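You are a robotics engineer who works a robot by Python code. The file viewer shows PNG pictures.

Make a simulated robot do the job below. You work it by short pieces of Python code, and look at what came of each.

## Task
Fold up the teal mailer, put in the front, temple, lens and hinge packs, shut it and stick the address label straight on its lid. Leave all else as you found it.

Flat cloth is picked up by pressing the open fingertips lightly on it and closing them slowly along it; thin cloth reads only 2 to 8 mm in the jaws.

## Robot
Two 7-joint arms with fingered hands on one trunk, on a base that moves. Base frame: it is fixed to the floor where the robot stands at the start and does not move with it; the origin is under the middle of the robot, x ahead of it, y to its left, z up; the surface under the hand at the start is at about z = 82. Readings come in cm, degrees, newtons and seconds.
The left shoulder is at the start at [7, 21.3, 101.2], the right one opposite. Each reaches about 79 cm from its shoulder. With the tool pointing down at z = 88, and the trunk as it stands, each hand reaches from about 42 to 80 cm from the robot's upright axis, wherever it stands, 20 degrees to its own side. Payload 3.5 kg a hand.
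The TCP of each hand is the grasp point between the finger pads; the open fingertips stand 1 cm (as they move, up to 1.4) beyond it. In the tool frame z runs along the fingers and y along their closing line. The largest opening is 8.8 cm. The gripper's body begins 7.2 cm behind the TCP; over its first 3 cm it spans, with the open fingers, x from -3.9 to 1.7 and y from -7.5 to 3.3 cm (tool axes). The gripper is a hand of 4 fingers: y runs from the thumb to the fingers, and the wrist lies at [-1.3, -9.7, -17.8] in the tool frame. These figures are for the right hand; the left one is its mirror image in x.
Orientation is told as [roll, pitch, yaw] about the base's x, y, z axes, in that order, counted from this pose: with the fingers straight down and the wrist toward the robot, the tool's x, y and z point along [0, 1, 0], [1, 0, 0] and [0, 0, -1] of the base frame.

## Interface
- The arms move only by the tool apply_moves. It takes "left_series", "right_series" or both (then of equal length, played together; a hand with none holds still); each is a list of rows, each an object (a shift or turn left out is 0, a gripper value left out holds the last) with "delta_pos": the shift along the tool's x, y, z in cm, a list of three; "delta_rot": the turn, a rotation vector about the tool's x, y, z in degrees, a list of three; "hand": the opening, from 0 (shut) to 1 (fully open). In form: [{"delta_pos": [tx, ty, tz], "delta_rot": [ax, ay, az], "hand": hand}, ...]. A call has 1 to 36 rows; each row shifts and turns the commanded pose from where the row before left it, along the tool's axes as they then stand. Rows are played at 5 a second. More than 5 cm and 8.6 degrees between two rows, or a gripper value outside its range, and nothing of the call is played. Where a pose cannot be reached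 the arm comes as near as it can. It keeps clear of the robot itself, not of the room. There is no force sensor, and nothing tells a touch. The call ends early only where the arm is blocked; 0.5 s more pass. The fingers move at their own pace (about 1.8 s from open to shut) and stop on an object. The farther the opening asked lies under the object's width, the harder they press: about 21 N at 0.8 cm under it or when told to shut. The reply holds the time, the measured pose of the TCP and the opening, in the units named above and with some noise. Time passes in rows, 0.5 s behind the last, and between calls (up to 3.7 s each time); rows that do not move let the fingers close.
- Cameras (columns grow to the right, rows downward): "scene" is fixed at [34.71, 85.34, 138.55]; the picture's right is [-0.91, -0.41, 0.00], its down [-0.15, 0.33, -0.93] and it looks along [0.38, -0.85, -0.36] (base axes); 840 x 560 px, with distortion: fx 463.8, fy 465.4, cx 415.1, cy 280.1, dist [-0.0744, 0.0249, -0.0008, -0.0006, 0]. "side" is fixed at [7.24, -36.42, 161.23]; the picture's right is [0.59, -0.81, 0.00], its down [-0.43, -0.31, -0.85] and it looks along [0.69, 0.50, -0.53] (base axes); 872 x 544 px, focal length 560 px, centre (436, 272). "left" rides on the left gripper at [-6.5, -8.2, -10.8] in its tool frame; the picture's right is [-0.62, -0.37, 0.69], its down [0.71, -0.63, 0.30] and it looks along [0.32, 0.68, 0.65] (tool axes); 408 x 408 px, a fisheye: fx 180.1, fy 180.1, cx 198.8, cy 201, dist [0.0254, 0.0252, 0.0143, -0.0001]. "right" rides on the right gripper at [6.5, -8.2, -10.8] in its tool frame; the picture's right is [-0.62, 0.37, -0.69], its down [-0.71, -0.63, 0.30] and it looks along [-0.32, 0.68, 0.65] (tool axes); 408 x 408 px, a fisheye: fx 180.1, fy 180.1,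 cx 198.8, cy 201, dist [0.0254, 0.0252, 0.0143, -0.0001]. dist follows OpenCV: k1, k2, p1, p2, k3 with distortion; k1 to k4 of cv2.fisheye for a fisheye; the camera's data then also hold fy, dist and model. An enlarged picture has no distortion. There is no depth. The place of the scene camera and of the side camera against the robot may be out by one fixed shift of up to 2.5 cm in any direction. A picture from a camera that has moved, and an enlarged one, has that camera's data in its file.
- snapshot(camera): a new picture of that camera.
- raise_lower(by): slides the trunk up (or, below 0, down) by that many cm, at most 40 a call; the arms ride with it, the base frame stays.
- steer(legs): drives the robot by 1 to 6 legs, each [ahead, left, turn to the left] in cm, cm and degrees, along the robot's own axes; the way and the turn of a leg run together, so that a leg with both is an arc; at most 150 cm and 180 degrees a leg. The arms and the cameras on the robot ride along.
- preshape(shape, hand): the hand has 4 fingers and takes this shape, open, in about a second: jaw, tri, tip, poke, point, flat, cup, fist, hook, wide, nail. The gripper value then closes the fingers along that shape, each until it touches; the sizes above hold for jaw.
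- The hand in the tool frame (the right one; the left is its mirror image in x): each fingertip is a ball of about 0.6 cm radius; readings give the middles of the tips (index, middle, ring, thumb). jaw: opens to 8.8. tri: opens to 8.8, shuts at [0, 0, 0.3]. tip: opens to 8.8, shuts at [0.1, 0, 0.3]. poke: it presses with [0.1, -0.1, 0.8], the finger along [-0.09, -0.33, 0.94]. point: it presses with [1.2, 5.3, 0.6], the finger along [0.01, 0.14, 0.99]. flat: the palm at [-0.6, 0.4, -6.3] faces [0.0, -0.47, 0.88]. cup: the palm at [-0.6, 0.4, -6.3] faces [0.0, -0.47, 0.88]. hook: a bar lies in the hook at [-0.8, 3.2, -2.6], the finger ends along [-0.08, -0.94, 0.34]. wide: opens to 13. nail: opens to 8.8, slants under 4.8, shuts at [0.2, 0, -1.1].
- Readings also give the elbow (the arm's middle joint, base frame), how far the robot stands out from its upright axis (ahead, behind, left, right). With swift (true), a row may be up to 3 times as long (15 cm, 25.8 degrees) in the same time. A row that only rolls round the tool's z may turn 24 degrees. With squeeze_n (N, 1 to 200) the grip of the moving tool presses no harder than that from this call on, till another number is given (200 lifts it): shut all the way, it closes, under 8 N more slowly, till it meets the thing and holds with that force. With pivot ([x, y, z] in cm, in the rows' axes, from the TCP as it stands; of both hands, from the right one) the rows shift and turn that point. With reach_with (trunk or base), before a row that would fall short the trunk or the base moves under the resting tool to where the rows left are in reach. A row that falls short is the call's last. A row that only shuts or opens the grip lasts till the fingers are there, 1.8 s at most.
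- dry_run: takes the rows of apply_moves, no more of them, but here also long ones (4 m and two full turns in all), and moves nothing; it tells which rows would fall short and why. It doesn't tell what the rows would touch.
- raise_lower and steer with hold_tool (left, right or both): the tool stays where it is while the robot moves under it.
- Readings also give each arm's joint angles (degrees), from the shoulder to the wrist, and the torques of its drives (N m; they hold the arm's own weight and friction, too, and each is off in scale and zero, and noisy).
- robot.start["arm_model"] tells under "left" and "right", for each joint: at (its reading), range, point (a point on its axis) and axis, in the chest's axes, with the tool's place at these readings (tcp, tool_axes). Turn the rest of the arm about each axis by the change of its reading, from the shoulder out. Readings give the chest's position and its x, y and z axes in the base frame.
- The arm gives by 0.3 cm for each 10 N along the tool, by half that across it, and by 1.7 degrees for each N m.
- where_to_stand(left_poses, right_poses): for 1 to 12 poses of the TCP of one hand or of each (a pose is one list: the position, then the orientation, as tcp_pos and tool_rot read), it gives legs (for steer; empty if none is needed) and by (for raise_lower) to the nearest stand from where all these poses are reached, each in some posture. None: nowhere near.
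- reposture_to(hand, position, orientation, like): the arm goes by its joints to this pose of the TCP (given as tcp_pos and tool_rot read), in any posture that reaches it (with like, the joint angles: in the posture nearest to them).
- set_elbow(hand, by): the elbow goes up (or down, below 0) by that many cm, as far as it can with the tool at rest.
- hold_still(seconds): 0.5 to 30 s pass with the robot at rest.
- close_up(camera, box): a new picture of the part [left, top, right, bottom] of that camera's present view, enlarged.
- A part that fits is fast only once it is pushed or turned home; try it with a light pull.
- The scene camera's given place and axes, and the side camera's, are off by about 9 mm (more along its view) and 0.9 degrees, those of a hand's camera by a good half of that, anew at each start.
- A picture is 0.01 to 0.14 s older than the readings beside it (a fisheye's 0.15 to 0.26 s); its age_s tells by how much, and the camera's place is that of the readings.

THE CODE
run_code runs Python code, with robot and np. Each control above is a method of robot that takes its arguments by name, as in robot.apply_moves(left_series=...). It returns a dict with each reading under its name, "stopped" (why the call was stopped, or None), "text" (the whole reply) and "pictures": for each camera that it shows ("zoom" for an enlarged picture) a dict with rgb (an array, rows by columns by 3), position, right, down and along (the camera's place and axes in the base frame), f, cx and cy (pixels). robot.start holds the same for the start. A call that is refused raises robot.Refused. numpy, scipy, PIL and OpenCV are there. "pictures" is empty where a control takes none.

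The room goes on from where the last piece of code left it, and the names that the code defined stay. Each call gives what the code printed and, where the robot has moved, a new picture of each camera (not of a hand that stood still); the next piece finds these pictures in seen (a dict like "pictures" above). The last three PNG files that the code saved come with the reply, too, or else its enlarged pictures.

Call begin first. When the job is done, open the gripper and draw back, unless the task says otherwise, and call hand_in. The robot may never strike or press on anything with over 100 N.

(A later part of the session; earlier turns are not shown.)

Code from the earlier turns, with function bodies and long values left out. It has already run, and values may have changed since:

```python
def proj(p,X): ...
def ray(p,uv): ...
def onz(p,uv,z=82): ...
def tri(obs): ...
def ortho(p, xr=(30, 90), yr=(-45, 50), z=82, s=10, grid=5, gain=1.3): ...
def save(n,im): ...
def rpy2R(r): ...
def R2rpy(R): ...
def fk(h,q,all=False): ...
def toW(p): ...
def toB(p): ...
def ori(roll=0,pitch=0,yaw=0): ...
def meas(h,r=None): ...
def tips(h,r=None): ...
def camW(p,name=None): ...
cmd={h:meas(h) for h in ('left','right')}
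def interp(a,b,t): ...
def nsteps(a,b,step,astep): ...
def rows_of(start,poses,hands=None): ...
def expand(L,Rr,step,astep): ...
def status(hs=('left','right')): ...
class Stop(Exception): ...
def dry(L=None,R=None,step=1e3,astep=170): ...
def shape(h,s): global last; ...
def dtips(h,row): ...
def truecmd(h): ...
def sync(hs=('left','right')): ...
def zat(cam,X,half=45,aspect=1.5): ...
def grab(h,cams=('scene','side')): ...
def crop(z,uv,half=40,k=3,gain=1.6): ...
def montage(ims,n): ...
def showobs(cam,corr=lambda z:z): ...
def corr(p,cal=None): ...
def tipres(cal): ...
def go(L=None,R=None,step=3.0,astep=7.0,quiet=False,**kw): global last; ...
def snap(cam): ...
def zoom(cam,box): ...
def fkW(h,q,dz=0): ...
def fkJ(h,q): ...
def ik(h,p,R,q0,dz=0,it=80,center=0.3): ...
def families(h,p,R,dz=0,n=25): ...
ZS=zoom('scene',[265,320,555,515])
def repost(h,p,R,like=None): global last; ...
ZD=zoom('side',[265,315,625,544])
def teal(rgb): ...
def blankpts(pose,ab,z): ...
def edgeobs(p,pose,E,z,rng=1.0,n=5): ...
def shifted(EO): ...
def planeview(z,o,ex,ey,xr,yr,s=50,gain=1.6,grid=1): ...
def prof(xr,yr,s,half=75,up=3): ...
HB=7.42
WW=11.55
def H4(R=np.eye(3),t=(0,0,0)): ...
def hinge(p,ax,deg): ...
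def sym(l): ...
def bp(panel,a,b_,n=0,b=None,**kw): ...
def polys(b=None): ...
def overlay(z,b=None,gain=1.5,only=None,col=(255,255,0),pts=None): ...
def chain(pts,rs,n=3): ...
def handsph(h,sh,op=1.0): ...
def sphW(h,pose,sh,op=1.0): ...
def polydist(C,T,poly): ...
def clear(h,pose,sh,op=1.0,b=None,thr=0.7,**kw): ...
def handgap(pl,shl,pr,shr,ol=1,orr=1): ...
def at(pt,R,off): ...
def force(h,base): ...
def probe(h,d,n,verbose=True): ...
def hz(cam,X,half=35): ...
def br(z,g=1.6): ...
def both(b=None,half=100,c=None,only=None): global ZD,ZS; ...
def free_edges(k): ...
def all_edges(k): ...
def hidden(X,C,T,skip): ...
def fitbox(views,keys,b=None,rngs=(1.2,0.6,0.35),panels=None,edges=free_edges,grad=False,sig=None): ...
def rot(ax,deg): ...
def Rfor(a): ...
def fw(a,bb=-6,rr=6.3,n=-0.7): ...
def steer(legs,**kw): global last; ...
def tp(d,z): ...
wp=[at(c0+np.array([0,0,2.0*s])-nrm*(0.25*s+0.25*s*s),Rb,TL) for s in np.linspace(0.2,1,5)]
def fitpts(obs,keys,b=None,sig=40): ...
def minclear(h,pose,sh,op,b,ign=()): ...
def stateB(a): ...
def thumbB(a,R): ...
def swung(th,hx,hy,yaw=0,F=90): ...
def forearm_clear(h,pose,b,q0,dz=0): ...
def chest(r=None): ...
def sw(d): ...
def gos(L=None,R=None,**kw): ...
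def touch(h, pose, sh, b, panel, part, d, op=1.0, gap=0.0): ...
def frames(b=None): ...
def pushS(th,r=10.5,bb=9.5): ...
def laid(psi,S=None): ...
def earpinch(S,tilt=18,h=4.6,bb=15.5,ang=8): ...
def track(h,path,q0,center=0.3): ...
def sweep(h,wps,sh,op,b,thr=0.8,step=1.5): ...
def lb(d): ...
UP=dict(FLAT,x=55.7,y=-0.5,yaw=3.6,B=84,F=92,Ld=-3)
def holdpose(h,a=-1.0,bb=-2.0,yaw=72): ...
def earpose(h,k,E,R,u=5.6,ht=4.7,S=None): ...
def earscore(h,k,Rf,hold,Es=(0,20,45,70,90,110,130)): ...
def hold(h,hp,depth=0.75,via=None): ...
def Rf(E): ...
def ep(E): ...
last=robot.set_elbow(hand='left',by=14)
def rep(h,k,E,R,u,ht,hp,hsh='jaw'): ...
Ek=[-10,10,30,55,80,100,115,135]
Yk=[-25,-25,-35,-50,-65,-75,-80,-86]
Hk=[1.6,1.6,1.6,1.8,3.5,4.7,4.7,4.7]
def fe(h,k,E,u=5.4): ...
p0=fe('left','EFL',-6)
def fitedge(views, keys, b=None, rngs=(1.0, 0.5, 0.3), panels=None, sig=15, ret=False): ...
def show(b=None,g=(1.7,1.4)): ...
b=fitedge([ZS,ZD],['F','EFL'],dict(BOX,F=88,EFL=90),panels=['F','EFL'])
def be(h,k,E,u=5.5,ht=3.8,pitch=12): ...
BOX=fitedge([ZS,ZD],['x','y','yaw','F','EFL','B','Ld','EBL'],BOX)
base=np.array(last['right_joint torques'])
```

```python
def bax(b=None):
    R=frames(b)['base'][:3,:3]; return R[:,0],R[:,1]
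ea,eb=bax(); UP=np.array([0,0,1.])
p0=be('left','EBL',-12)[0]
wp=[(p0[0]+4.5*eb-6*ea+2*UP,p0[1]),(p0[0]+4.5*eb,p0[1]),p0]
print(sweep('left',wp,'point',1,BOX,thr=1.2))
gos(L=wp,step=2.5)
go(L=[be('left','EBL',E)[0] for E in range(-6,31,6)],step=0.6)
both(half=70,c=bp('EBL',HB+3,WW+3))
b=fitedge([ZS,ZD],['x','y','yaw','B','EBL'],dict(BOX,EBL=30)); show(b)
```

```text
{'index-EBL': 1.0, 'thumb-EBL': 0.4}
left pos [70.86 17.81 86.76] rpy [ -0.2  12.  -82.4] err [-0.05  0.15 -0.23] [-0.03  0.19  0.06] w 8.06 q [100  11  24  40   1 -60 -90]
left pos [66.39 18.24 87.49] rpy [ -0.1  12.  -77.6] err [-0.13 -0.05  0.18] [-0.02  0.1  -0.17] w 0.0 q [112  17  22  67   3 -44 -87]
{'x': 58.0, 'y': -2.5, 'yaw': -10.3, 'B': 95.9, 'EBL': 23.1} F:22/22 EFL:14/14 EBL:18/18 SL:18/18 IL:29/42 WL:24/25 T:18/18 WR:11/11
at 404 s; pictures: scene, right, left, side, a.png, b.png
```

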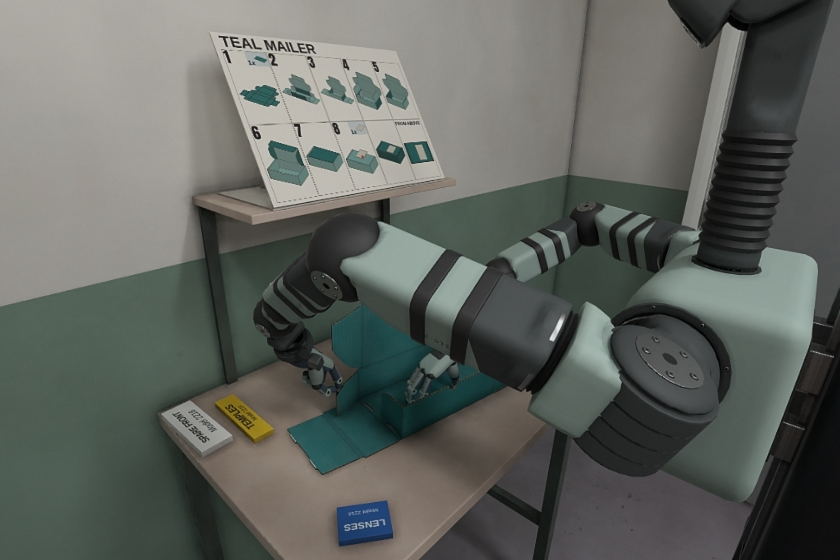

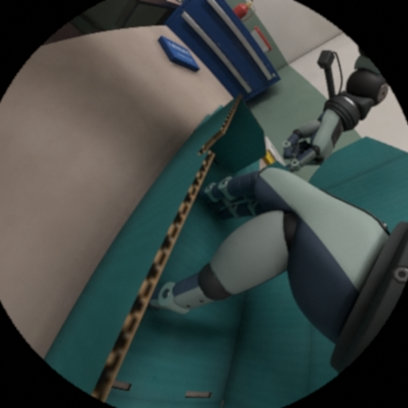

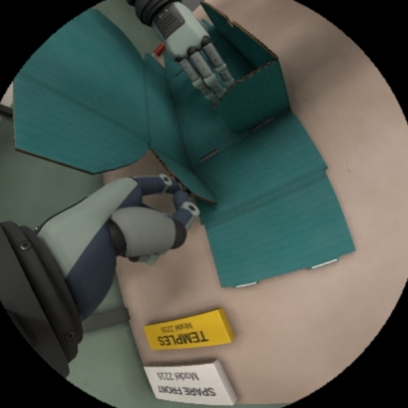

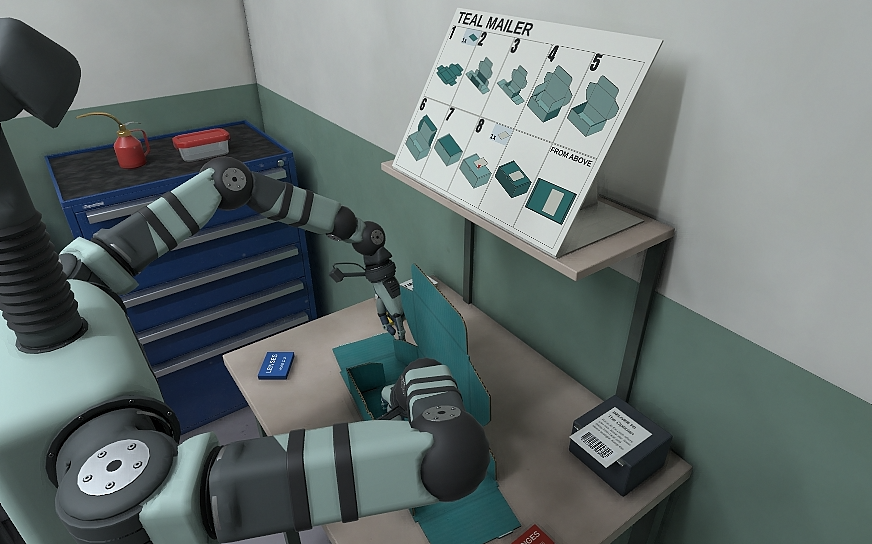

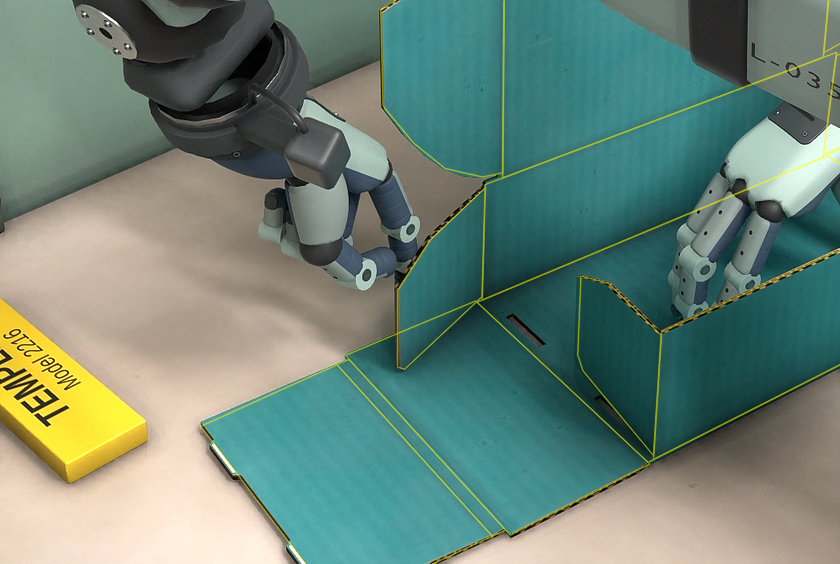

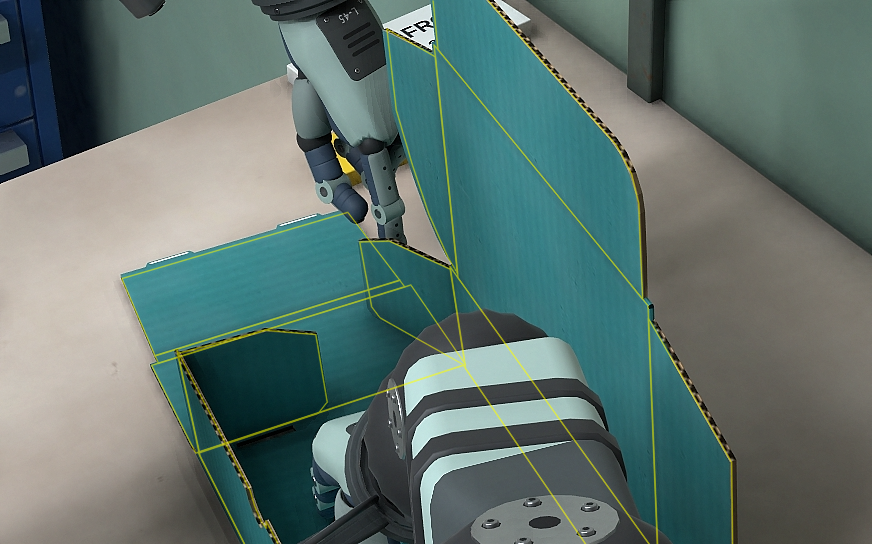

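```python
def be(h,k,E,u=5.5,pitch=12,H=(3.8,3.8,5.0,5.0),S=None):
    sg=1 if h=='left' else -1
    R=ori(0,pitch,BOX['yaw']+sg*np.interp(E,[0,60,130],[-72,-62,-48]))
    return earpose(h,k,E,R,u,np.interp(E,[0,30,65,130],H),S=S)
b0=np.array(last['left_joint torques'])
go(L=[be('left','EBL',E)[0] for E in range(34,49,4)],step=0.5); print(force('left',b0))
both(half=70,c=bp('EBL',HB+3,WW+3))
b=fitedge([ZS,ZD],['x','y','yaw','B','EBL'],dict(BOX,B=93,EBL=43)); show(b)
```

```text
left pos [64.85 17.77 87.96] rpy [  0.1  12.  -74.3] err [-0.02  0.03 -0.01] [ 0.03 -0.09  0.43] w 8.06 q [115  20  25  75   7 -38 -87]
[ 4.61  1.29 -3.36]
{'x': 58.0, 'y': -2.4, 'yaw': -10.0, 'B': 94.5, 'EBL': 38.9} F:22/22 EFL:14/14 EBL:18/18 SL:21/21 IL:31/40 WL:25/25 T:18/18 WR:12/12
at 408 s; pictures: scene, left, side, a.png, b.png
```

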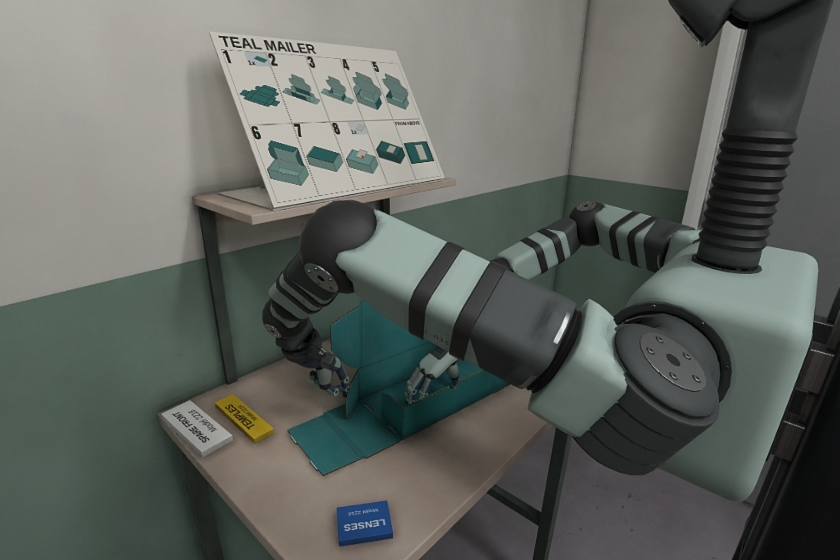

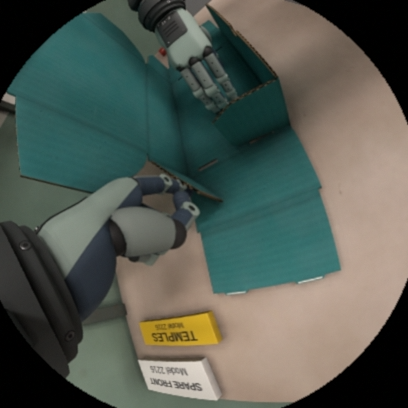

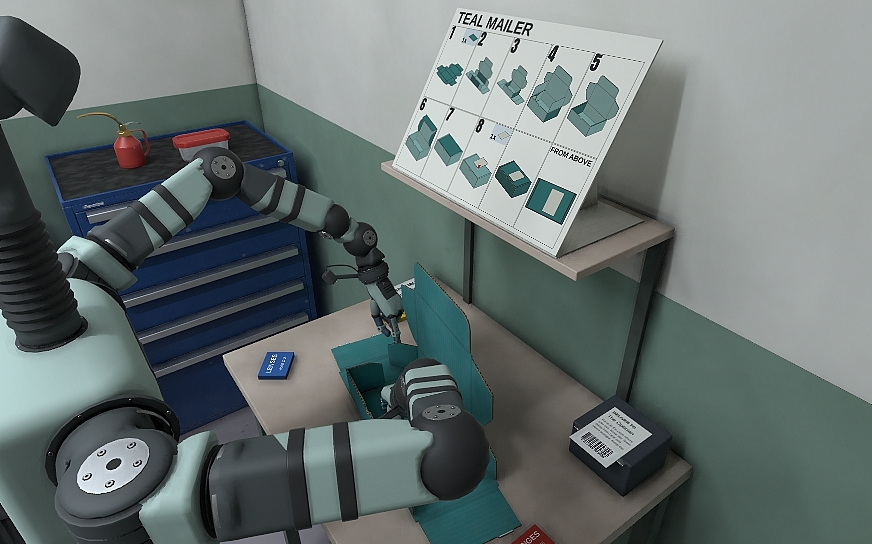

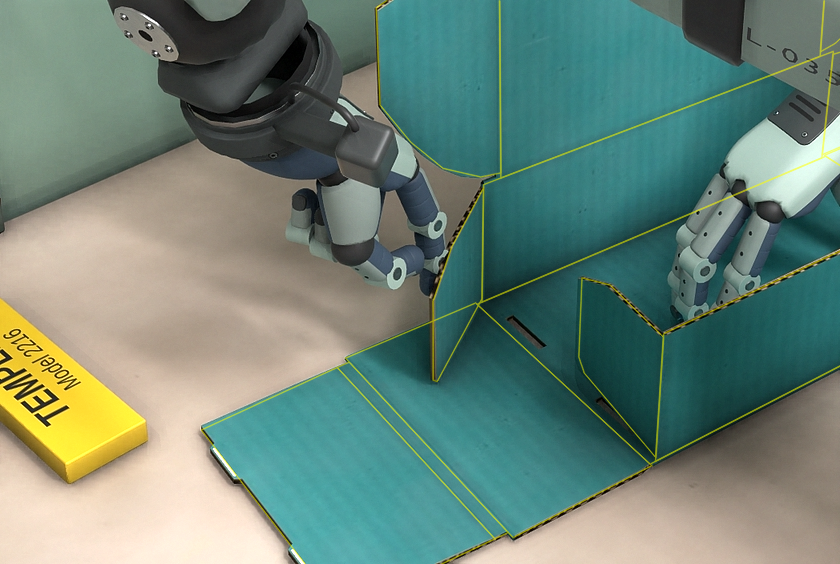

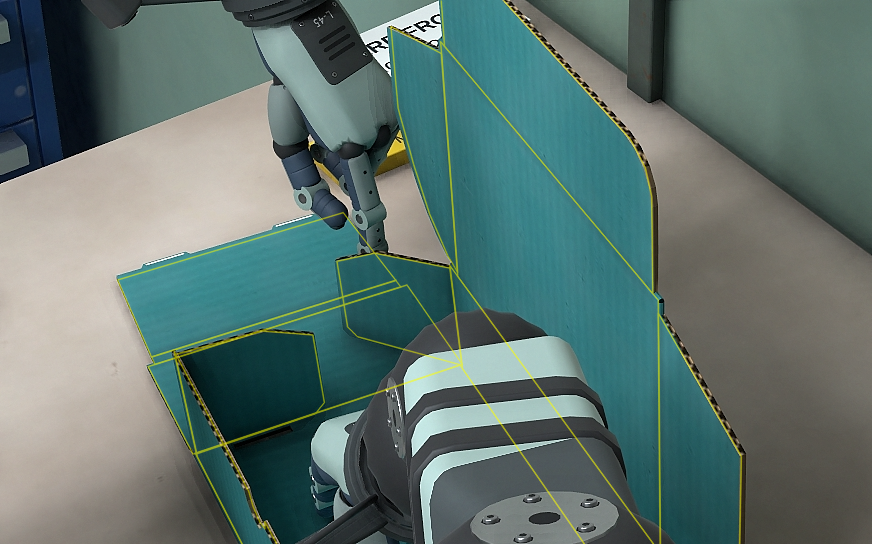

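```python
BOX.update({k:b[k] for k in ('x','y','yaw')})
for E in (50,60,70,80,90,100,115,127):
    ps,S=be('left','EBL',E,S=dict(BOX,B=88)); print(E,clear('left',ps,'point',b=dict(S,B=93),thr=1.0))
go(L=[be('left','EBL',E,S=dict(BOX,B=np.interp(E,[48,90],[85.3,88])))[0] for E in range(52,101,4)],step=0.6)
both(half=70,c=bp('EBL',HB+3,WW+3))
b=fitedge([ZS,ZD],['x','y','yaw','B','EBL'],dict(BOX,B=90,EBL=97)); show(b)
```

```text
50 {'index-EBL': 0.2}
60 {'index-EBL': 0.1, 'palm-WL': 0.8}
70 {'index-EBL': 0.1, 'palm-WL': 1.0}
80 {'index-EBL': -0.0}
90 {'index-EBL': -0.1}
100 {'index-EBL': -0.2}
115 {'index-EBL': -0.3}
127 {'index-EBL': -0.4}
left pos [60.48 13.54 88.56] rpy [ -0.   11.9 -63.9] err [-0.21 -0.04  0.02] [-0.09 -0.04  0.05] w 0.02 q [121  21  28  93  12 -23 -74]
{'x': 58.0, 'y': -2.4, 'yaw': -10.0, 'B': 93.3, 'EBL': 100.2} F:22/22 EFL:14/14 EBL:13/15 SL:24/24 IL:31/40 T:17/17 WL:16/16 WR:12/12
at 414 s; pictures: scene, left, side, a.png, b.png
```

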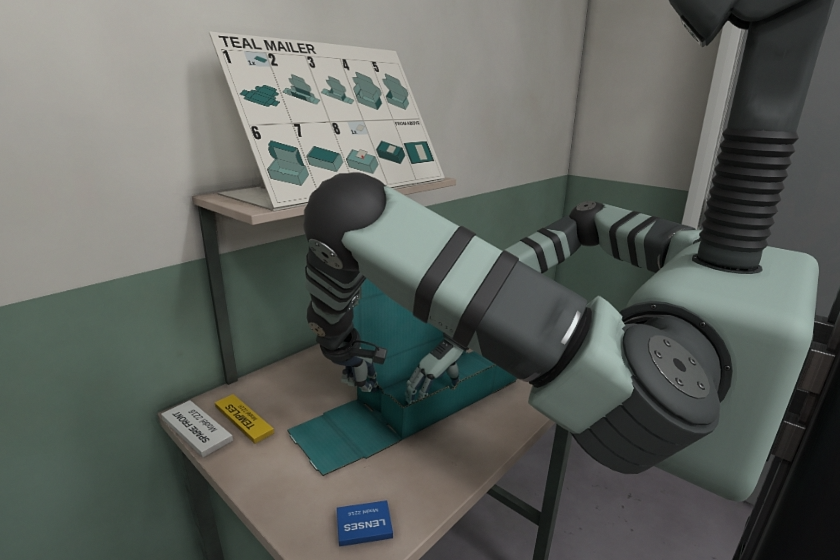

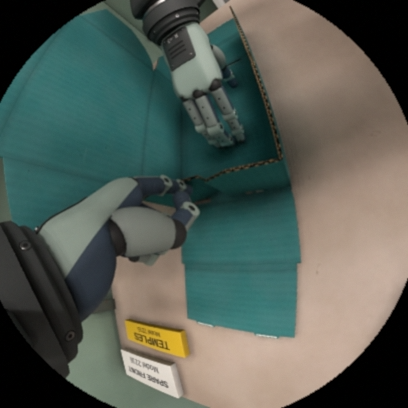

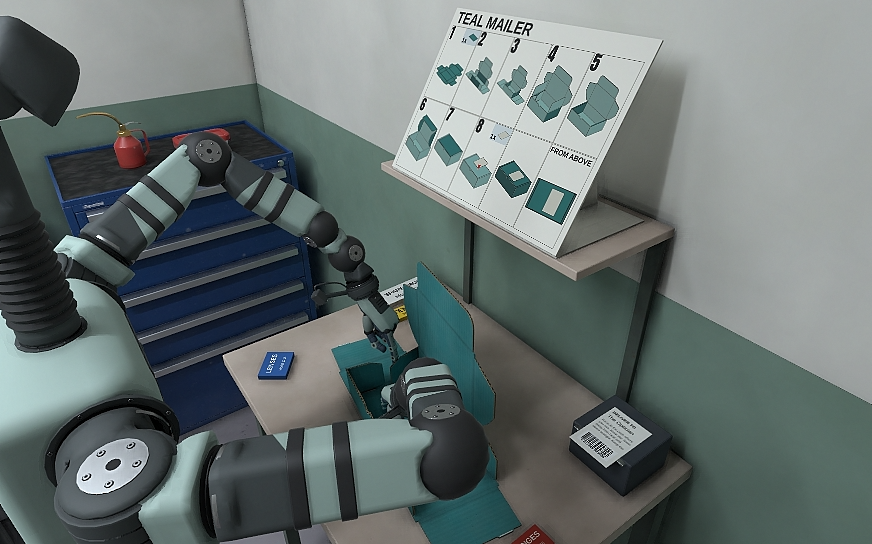

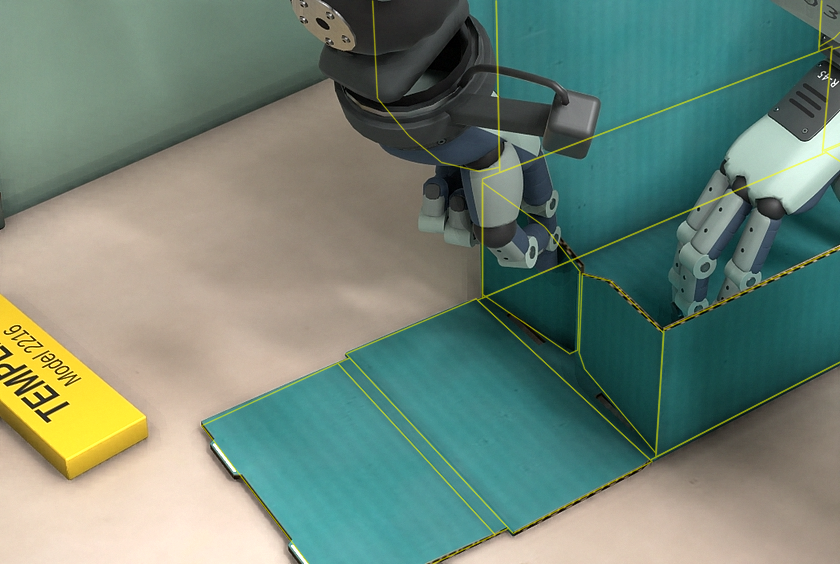

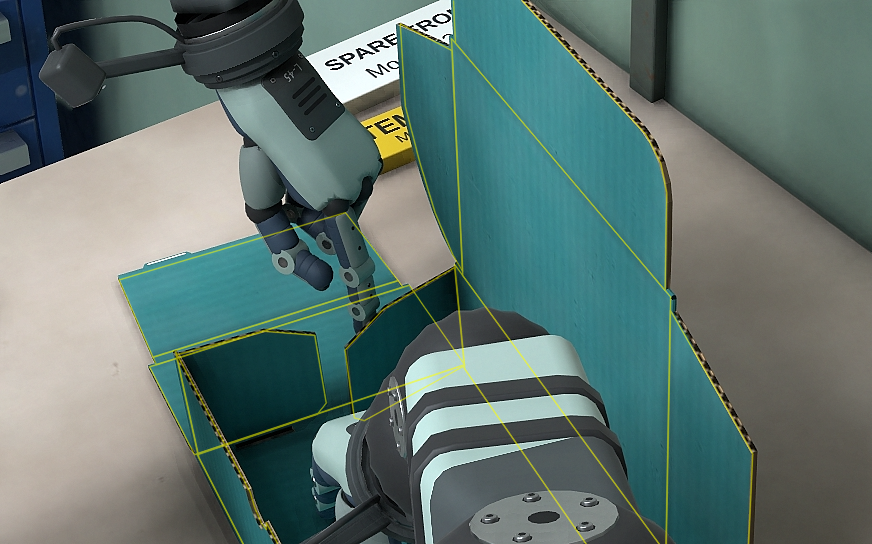

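```python
S88=dict(BOX,B=88)
go(L=[be('left','EBL',E,S=S88)[0] for E in (105,110,115,119,122)],step=0.6)
both(half=70,c=bp('EBL',HB+3,WW+3))
b=fitedge([ZS,ZD],['B','EBL'],dict(BOX,B=90,EBL=123)); show(b)
```

```text
left pos [60.38 11.27 88.42] rpy [ -0.1  11.8 -59.5] err [-0.04 -0.09 -0.11] [-0.22 -0.02  0.07] w 8.07 q [121  19  30  94  14 -19 -68]
{'B': 91.2, 'EBL': 122.9} F:22/22 EFL:14/14 EBL:10/11 SL:26/26 IL:28/36 WL:27/27 T:17/17 WR:12/12
at 418 s; pictures: scene, left, side, a.png, b.png
```

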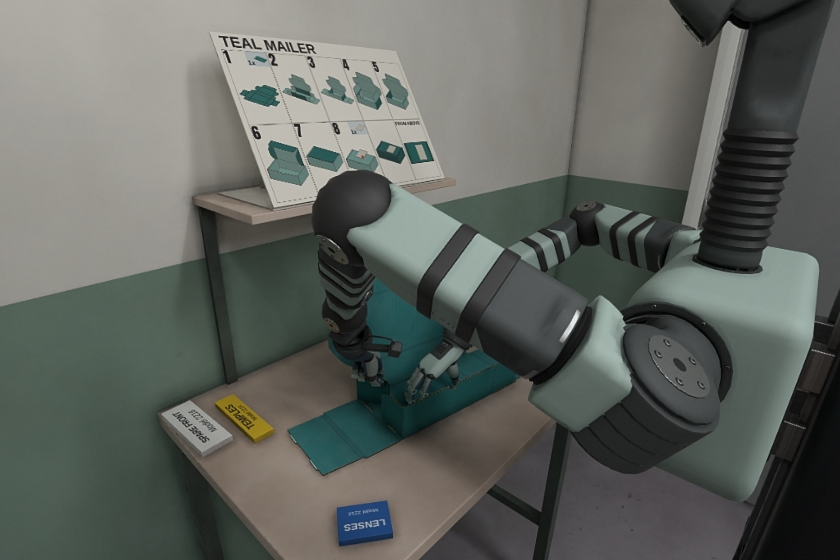

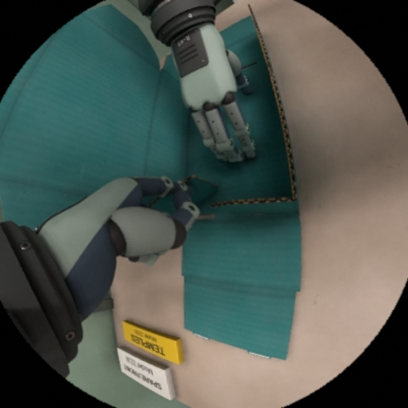

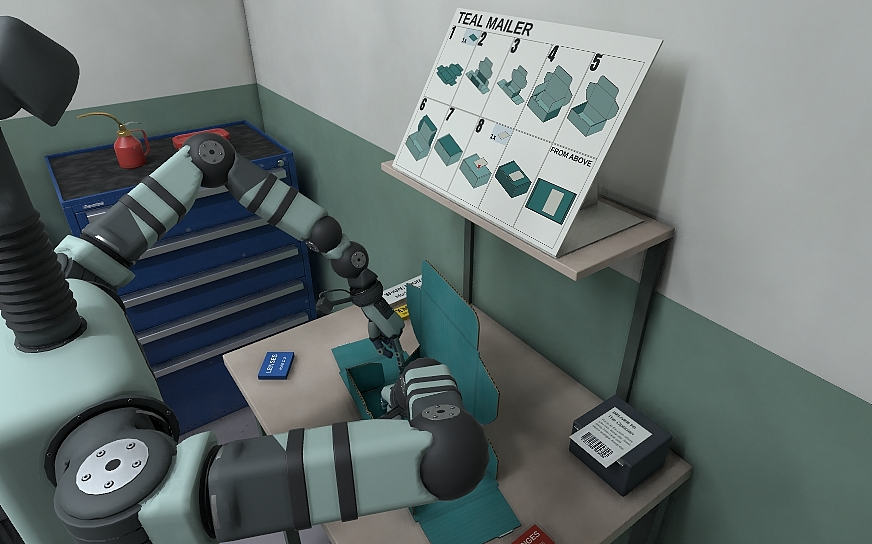

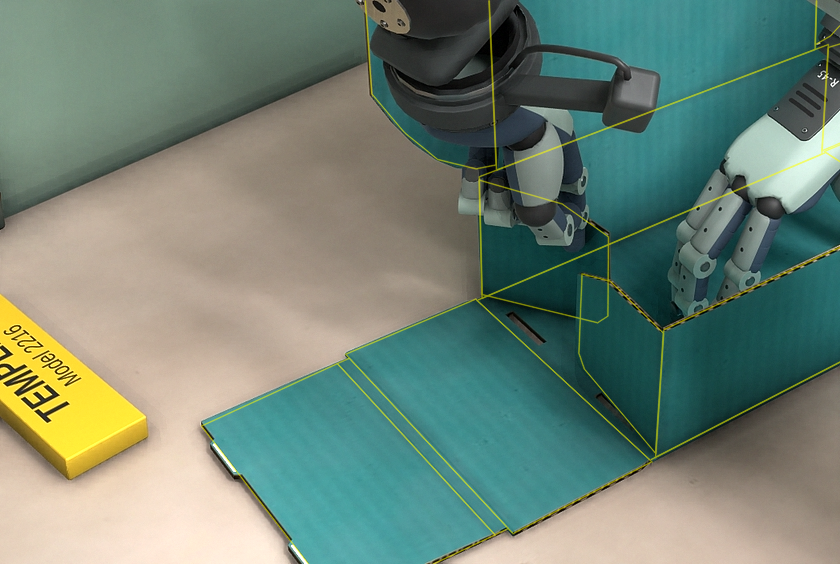

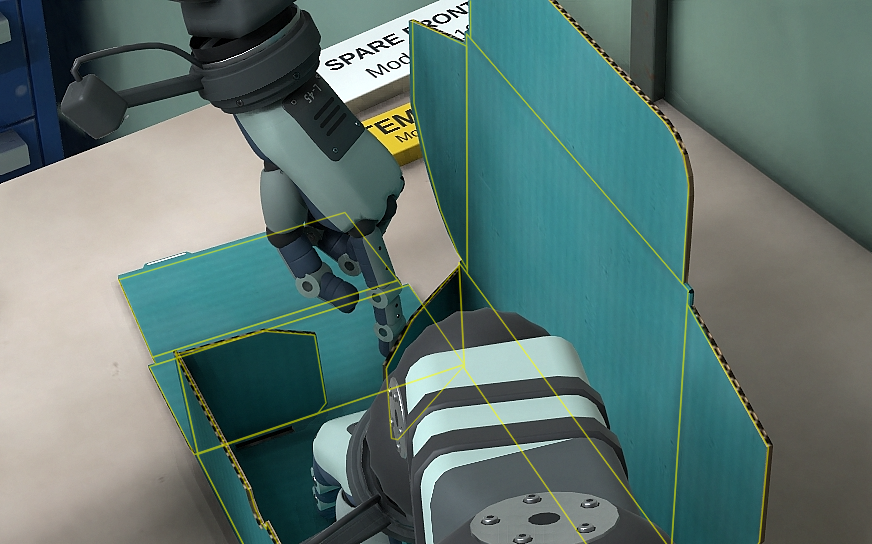

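```python
go(L=[be('left','EBL',E,S=S88)[0] for E in (123,123,115,105,95,85,78)],step=0.8)
go(L=[(cmd['left'][0]+2*eb-2*ea+UP,None)])
both(half=70,c=bp('EBL',HB+3,WW+3))
b=fitedge([ZS,ZD],['B','EBL','F','EFL','Ld'],dict(BOX,B=90,EBL=90)); show(b)
```

```text
left pos [61.55 15.65 88.49] rpy [  0.1  11.7 -68.2] err [-0.21 -0.03 -0.04] [-0.24 -0.2   0.13] w 8.07 q [121  21  25  88   9 -28 -80]
left pos [59.96 17.85 89.68] rpy [  0.1  11.7 -68.2] err [-0.2  -0.15  0.15] [-0.24 -0.2   0.13] w 8.07 q [125  25  23  93   9 -28 -82]
{'B': 89.4, 'EBL': 91.0, 'F': 85.6, 'EFL': 93.8, 'Ld': -2.3} F:22/22 EFL:14/14 EBL:20/22 SL:24/24 IL:37/43 T:16/16 WL:16/16 WR:12/12
at 425 s; pictures: scene, left, side, a.png, b.png
```

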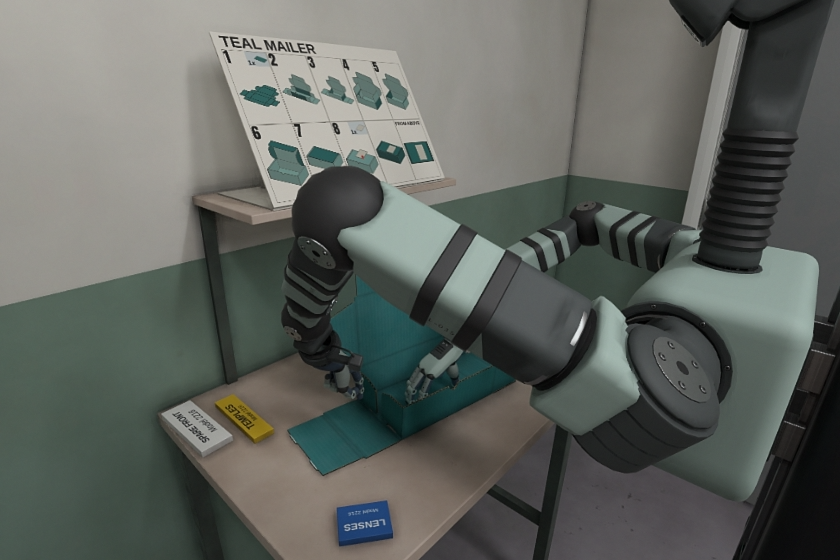

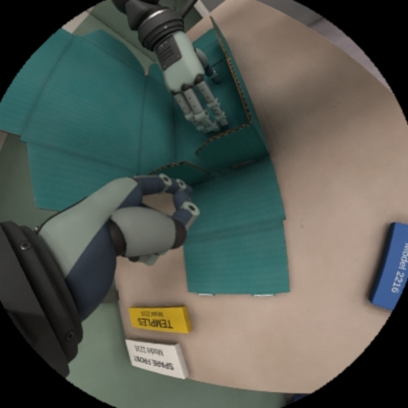

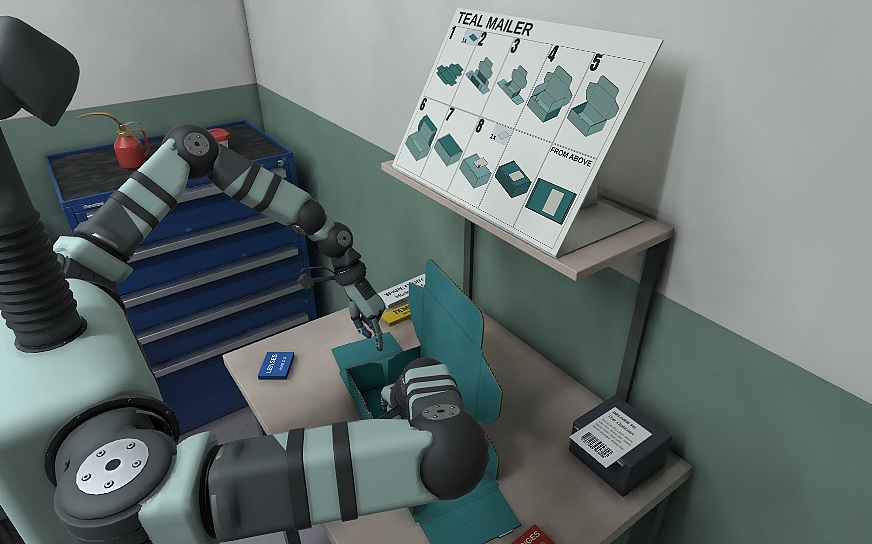

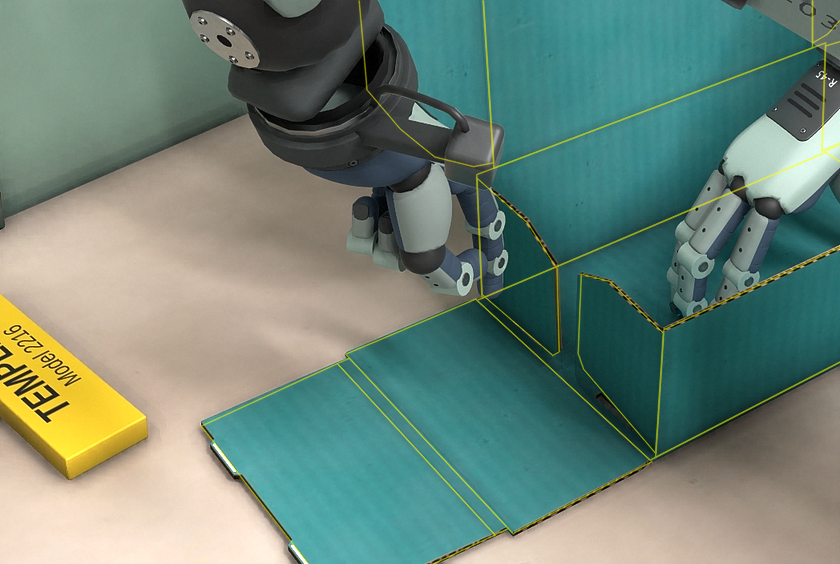

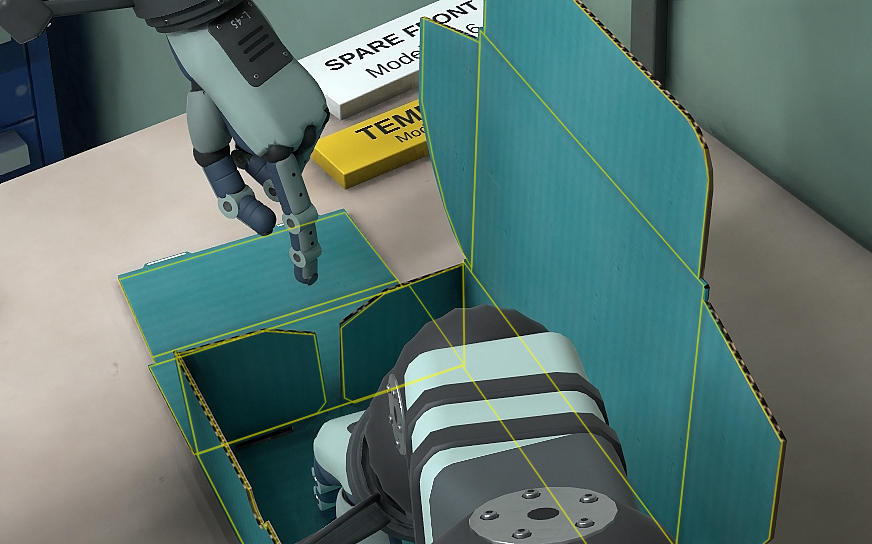

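```python
BOX=b
gos(L=[(np.array([54,22,98.]),ori(0,0,-70))],quiet=True)
shape('left','jaw')
pr=cmd['right']
wp=[(pr[0]+[0,0,2],pr[1]),(pr[0]+[-0.5,0,10.5],pr[1]),(np.array([47,-18,96.]),ori(0,0,35))]
print(sweep('right',wp,'jaw',1,BOX,thr=1.0))
hpL=holdpose('left',a=-1.3,bb=-2.0); print(hpL[0],clear('left',hpL,'jaw',thr=1.5),forearm_clear('left',hpL,BOX,last['left_joint angles']))
gos(R=wp)
shape('right','point')
both(half=130)
BOX=fitedge([ZS,ZD],['x','y','yaw','F','EFL','B','Ld','EBL','EFR','EBR'],BOX); show()
```

```text
left jaw [[-0.5, 4.97, 0.18], [0.89, 4.23, 0.43], [2.21, 4.3, 0.06], [-0.12, -4.62, 0.33]] None
{'index-base': 0.2, 'mid-base': 0.2, 'ring f-base': 0.2, 'thumb-base': 0.1, 'index-table': 0.4, 'mid-table': 0.4, 'ring f-table': 0.4, 'thumb-table': 0.2}
[57.04 -0.22 83.05] {'index-base': -0.2, 'mid-base': -0.2, 'ring f-base': -0.2, 'thumb-base': -0.1, 'index-table': 0.0, 'mid-table': 0.0, 'ring f-table': 0.0, 'thumb-table': 0.1} (6.5, 0.0, 37, array([106,  14,  40,  89,   5, -17, -86]))
right pos [ 46.85 -17.9   95.95] rpy [ 0.2 -0.1 35. ] err [-0.15  0.1  -0.05] [0.22 0.03 0.  ] w 8.79 q [122  67  67 142  56  11 -52]
right point [[1.19, 5.39, 0.0], [-0.89, -0.64, -4.63], [-2.09, -0.84, -4.72], [1.65, 2.78, -2.29]] None
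{'x': 57.9, 'y': -2.4, 'yaw': -10.1, 'F': 86.2, 'EFL': 94.6, 'B': 88.8, 'Ld': -1.5, 'EBL': 91.0, 'EFR': 1.9, 'EBR': 0.6} F:17/18 EFL:7/7 EBL:14/16 SL:7/15 IL:42/58 EFR:6/6 SR:1/6 T:21/21 WL:9/10 EBR:12/12 IR:7/7 WR:20/20
at 434 s; pictures: scene, right, left, side, a.png, b.png
```

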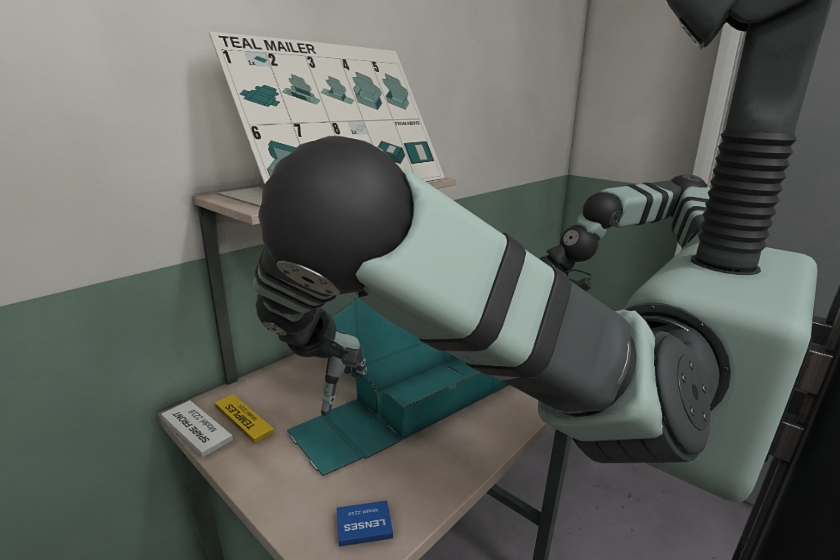

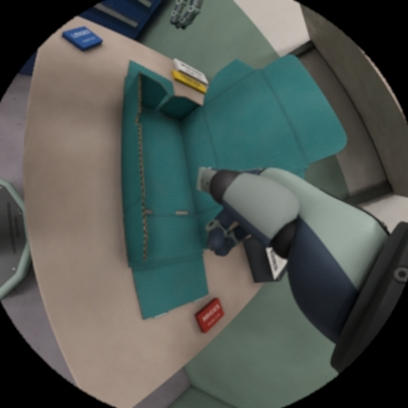

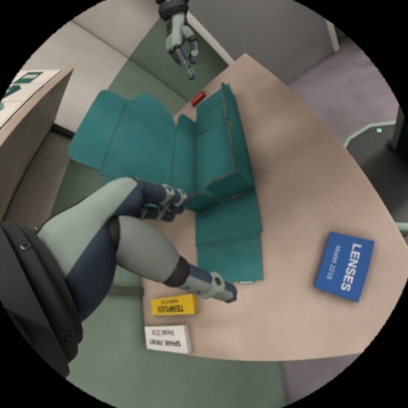

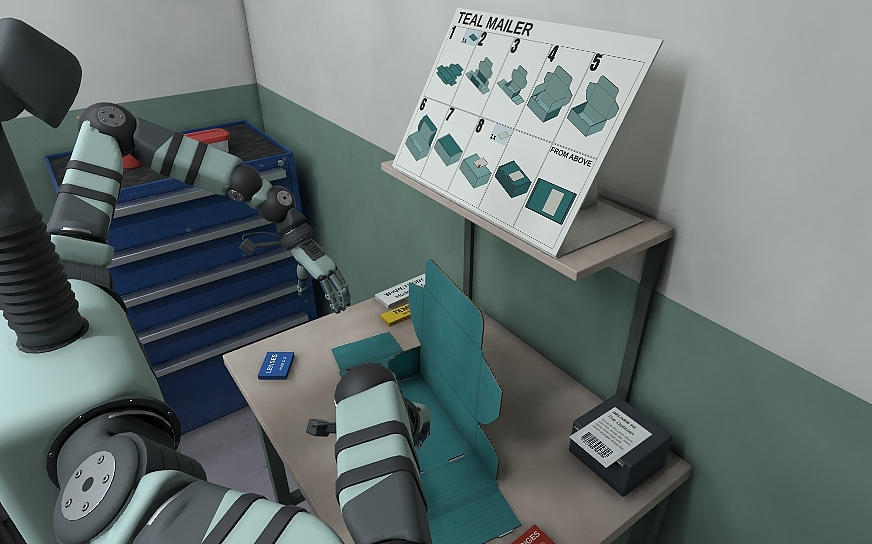

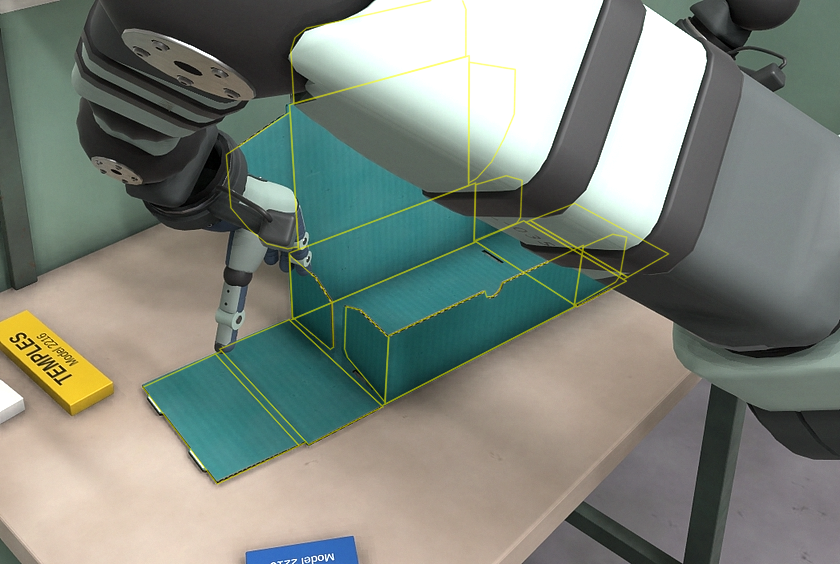

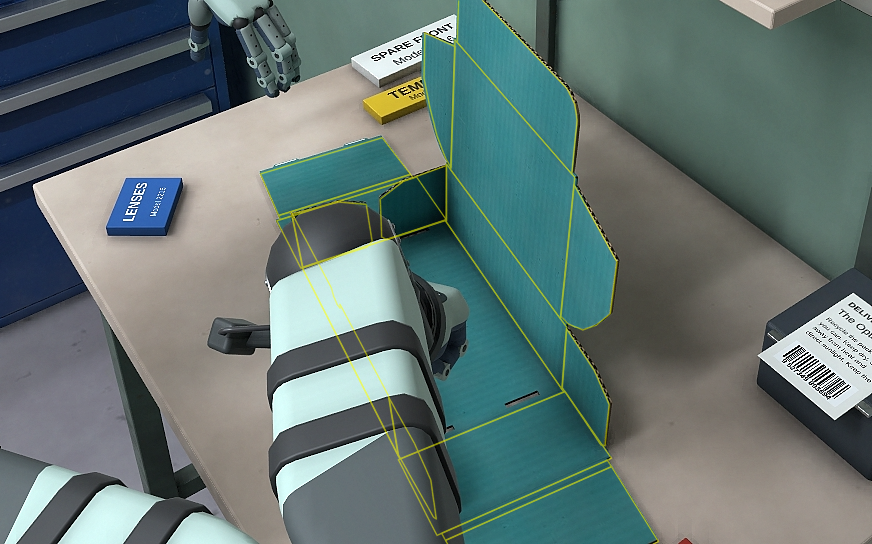

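```python
steer([[-5,0,0]],hold_tool='both')
hpL=holdpose('left',a=-1.3,bb=-2.0)
via=[(np.array([54,10,96.]),hpL[1])]
print(sweep('left',via+[(hpL[0]+[0,0,10],hpL[1]),(hpL[0]+[0,0,2],hpL[1])],'jaw',1,BOX,thr=1.0))
hold('left',hpL,0.85,via=via)
both(half=110)
BOX=fitedge([ZS,ZD],['x','y','yaw','F','EFL','B','Ld','EBL','EFR','EBR'],BOX); show()
print(dry(R=[fe('right','EFR',E) for E in (-8,10,30,55,80,100,125)])[:200])
for E in (-8,10,30,55,80,100,125):
    ps=fe('right','EFR',E); print(E,clear('right',ps,'point',b=dict(BOX,EFR=E),thr=1.0),handgap(meas('left'),'jaw',ps,'point'))
```

```text
None [13.09, 31.52, -17.5] [  3.11  -0.32 115.01]
left pos [53.55 21.92 98.12] rpy [  0.1   0.  -70. ] err [ 0.12 -0.08  0.01] [ 0.09 -0.07  0.  ] w 8.77 q [140  39  19  99   6 -38 -88]
right pos [ 46.96 -17.81  96.19] rpy [ 0.  -0.1 35.3] err [0.16 0.04 0.08] [ 0.02 -0.03 -0.01] w 0.02 q [119  62  66 130  52   8 -58]
{}
left pos [57.15 -0.3  83.12] rpy [  0.4  -1.1 -81.9] err [ 0.14 -0.09  0.92] [-1.03 -0.55  0.18] w 8.66 q [104   8  34  74  -3 -26 -82]
press [-2.14  2.95 17.39] [83.03 83.03 83.12 83.  ]
{'x': 58.0, 'y': -2.4, 'yaw': -9.9, 'F': 85.6, 'EFL': 94.3, 'B': 89.0, 'Ld': -1.7, 'EBL': 91.2, 'EFR': -0.5, 'EBR': 1.1} F:19/19 EFL:7/7 EBL:15/15 SL:16/16 IL:28/43 WL:26/26 EFR:12/12 SR:8/8 T:12/12 EBR:12/12 IR:2/3 WR:20/20
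every row is in reach
right fingertips at the last pose, as now bent (base frame): [[58.0, 5.1, 87.1], [56.3, -0.5, 92.1], [57.3, -1.5, 92.6], [56.3, 3.4, 89.6]]
-8 {'index-EFR': -0.1} (15.1, 'index', 'index')
10 {'index-EFR': -0.1, 'index-SR': 1.0} (14.4, 'index', 'index')
30 {'index-EFR': -0.1} (13.3, 'index', 'index')
55 {'index-EFR': -0.1} (11.4, 'index', 'index')
80 {'index-EFR': -0.1} (9.3, 'index', 'index')
100 {'index-EFR': -0.1} (7.7, 'index', 'index')
125 {'index-EFR': -0.1} (5.7, 'index', 'index')
at 441 s; pictures: scene, left, side, a.png, b.png
```

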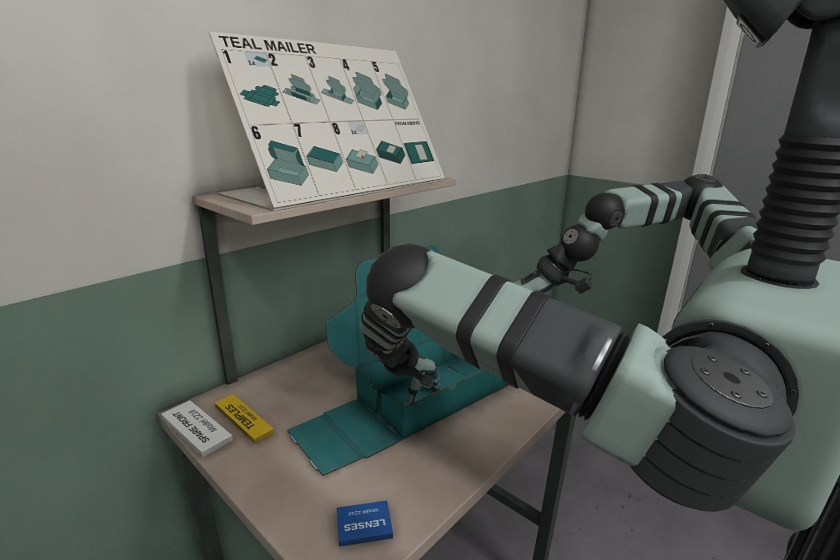

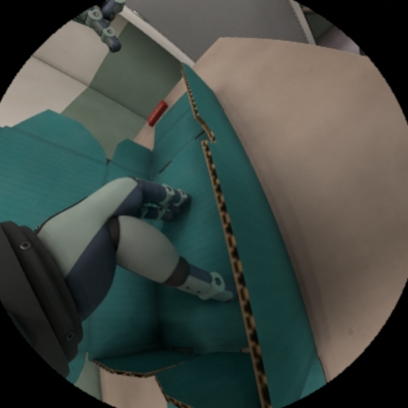

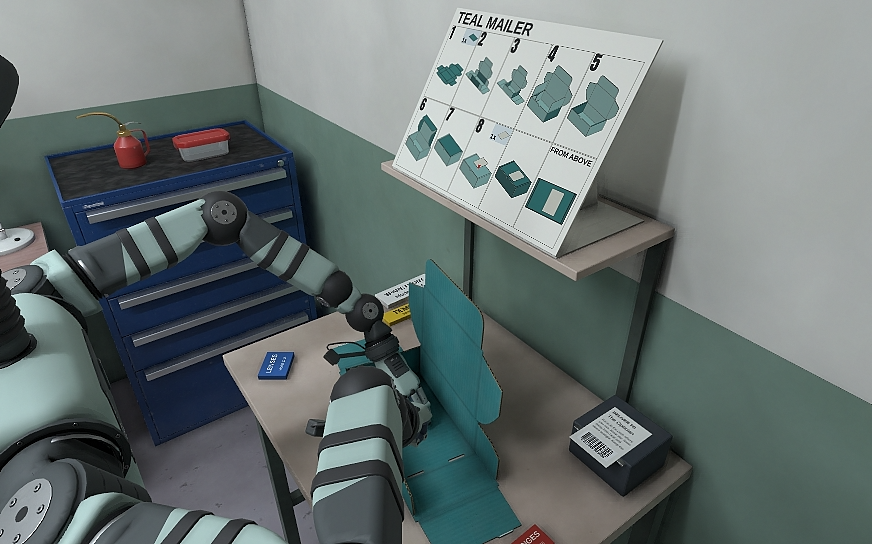

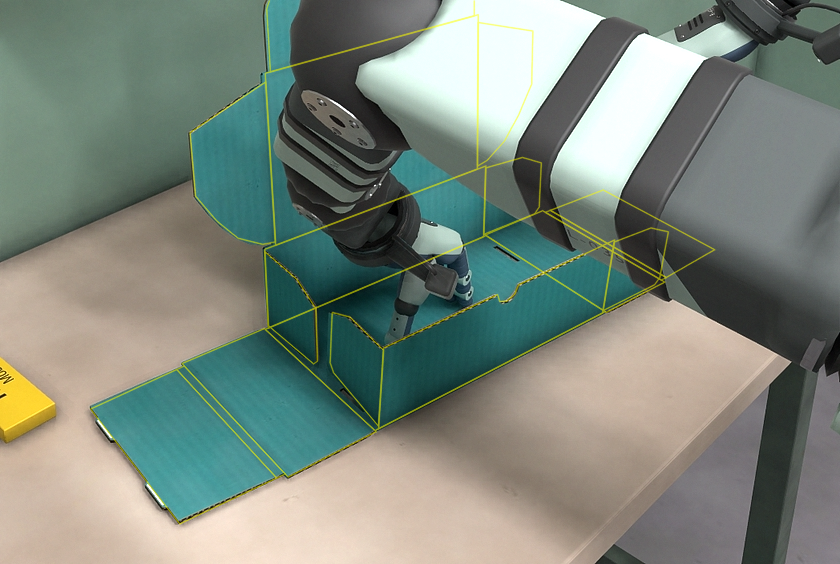

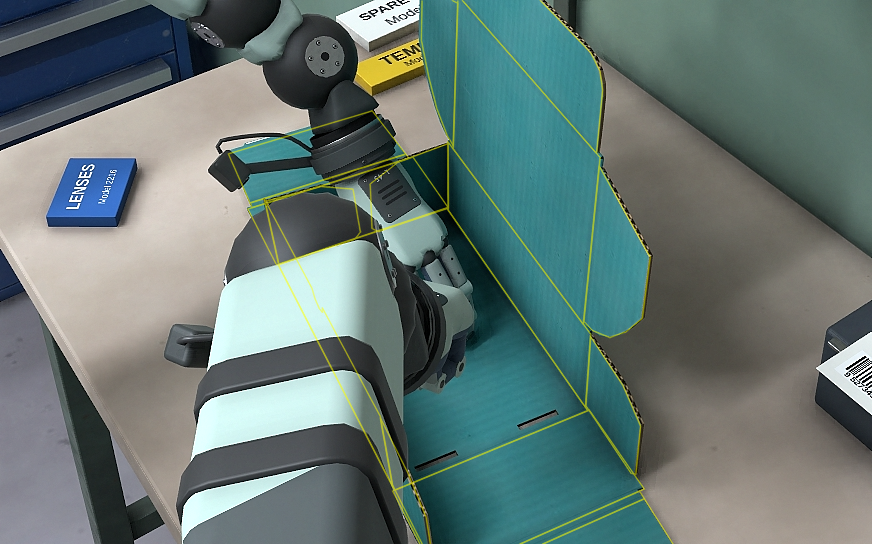

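```python
def fe(h,k,E,u=5.4,S=None):
    sg=1 if h=='left' else -1
    R=ori(0,0,BOX['yaw']+sg*np.interp(E,Ek,Yk))
    return earpose(h,k,E,R,u,np.interp(E,Ek,Hk),S=S)[0]
p0=fe('right','EFR',-14)
wp=[(p0[0]+[0,0,10],p0[1]),p0]
print(sweep('right',wp,'point',1,BOX,thr=1.0))
gos(R=wp,step=3)
go(R=[fe('right','EFR',E) for E in (-6,0,8,16,24,30)],step=0.6)
both(half=70,c=bp('EFR',-HB-3,-WW-3))
b=fitedge([ZS,ZD,seen['left']] if False else [ZS,ZD],['x','y','yaw','F','EFR'],dict(BOX,F=88,EFR=28)); show(b)
```

```text
{'index-EFR': 0.9, 'index-table': 1.0}
NOT MOVED: right hand would fall short: row 1 (row 1: joint 4 at its end (1 is at the shoulder); short by 1.2 cm and 3.0 degrees; another posture of the arm reaches the last pose; with reach_with the robot looks for a place from which the rows are in reach)
right 
Traceback (most recent call last):
  File "code105", line 9, in <module>
    gos(R=wp,step=3)
    ~~~^^^^^^^^^^^^^
  File "code58", line 5, in gos
    print('NOT MOVED:',t.split('fingertips')[0][:500]); raise Stop()
                                                        ^^^^^^^^^^^^
Stop
at 441 s; pictures: scene, side
```

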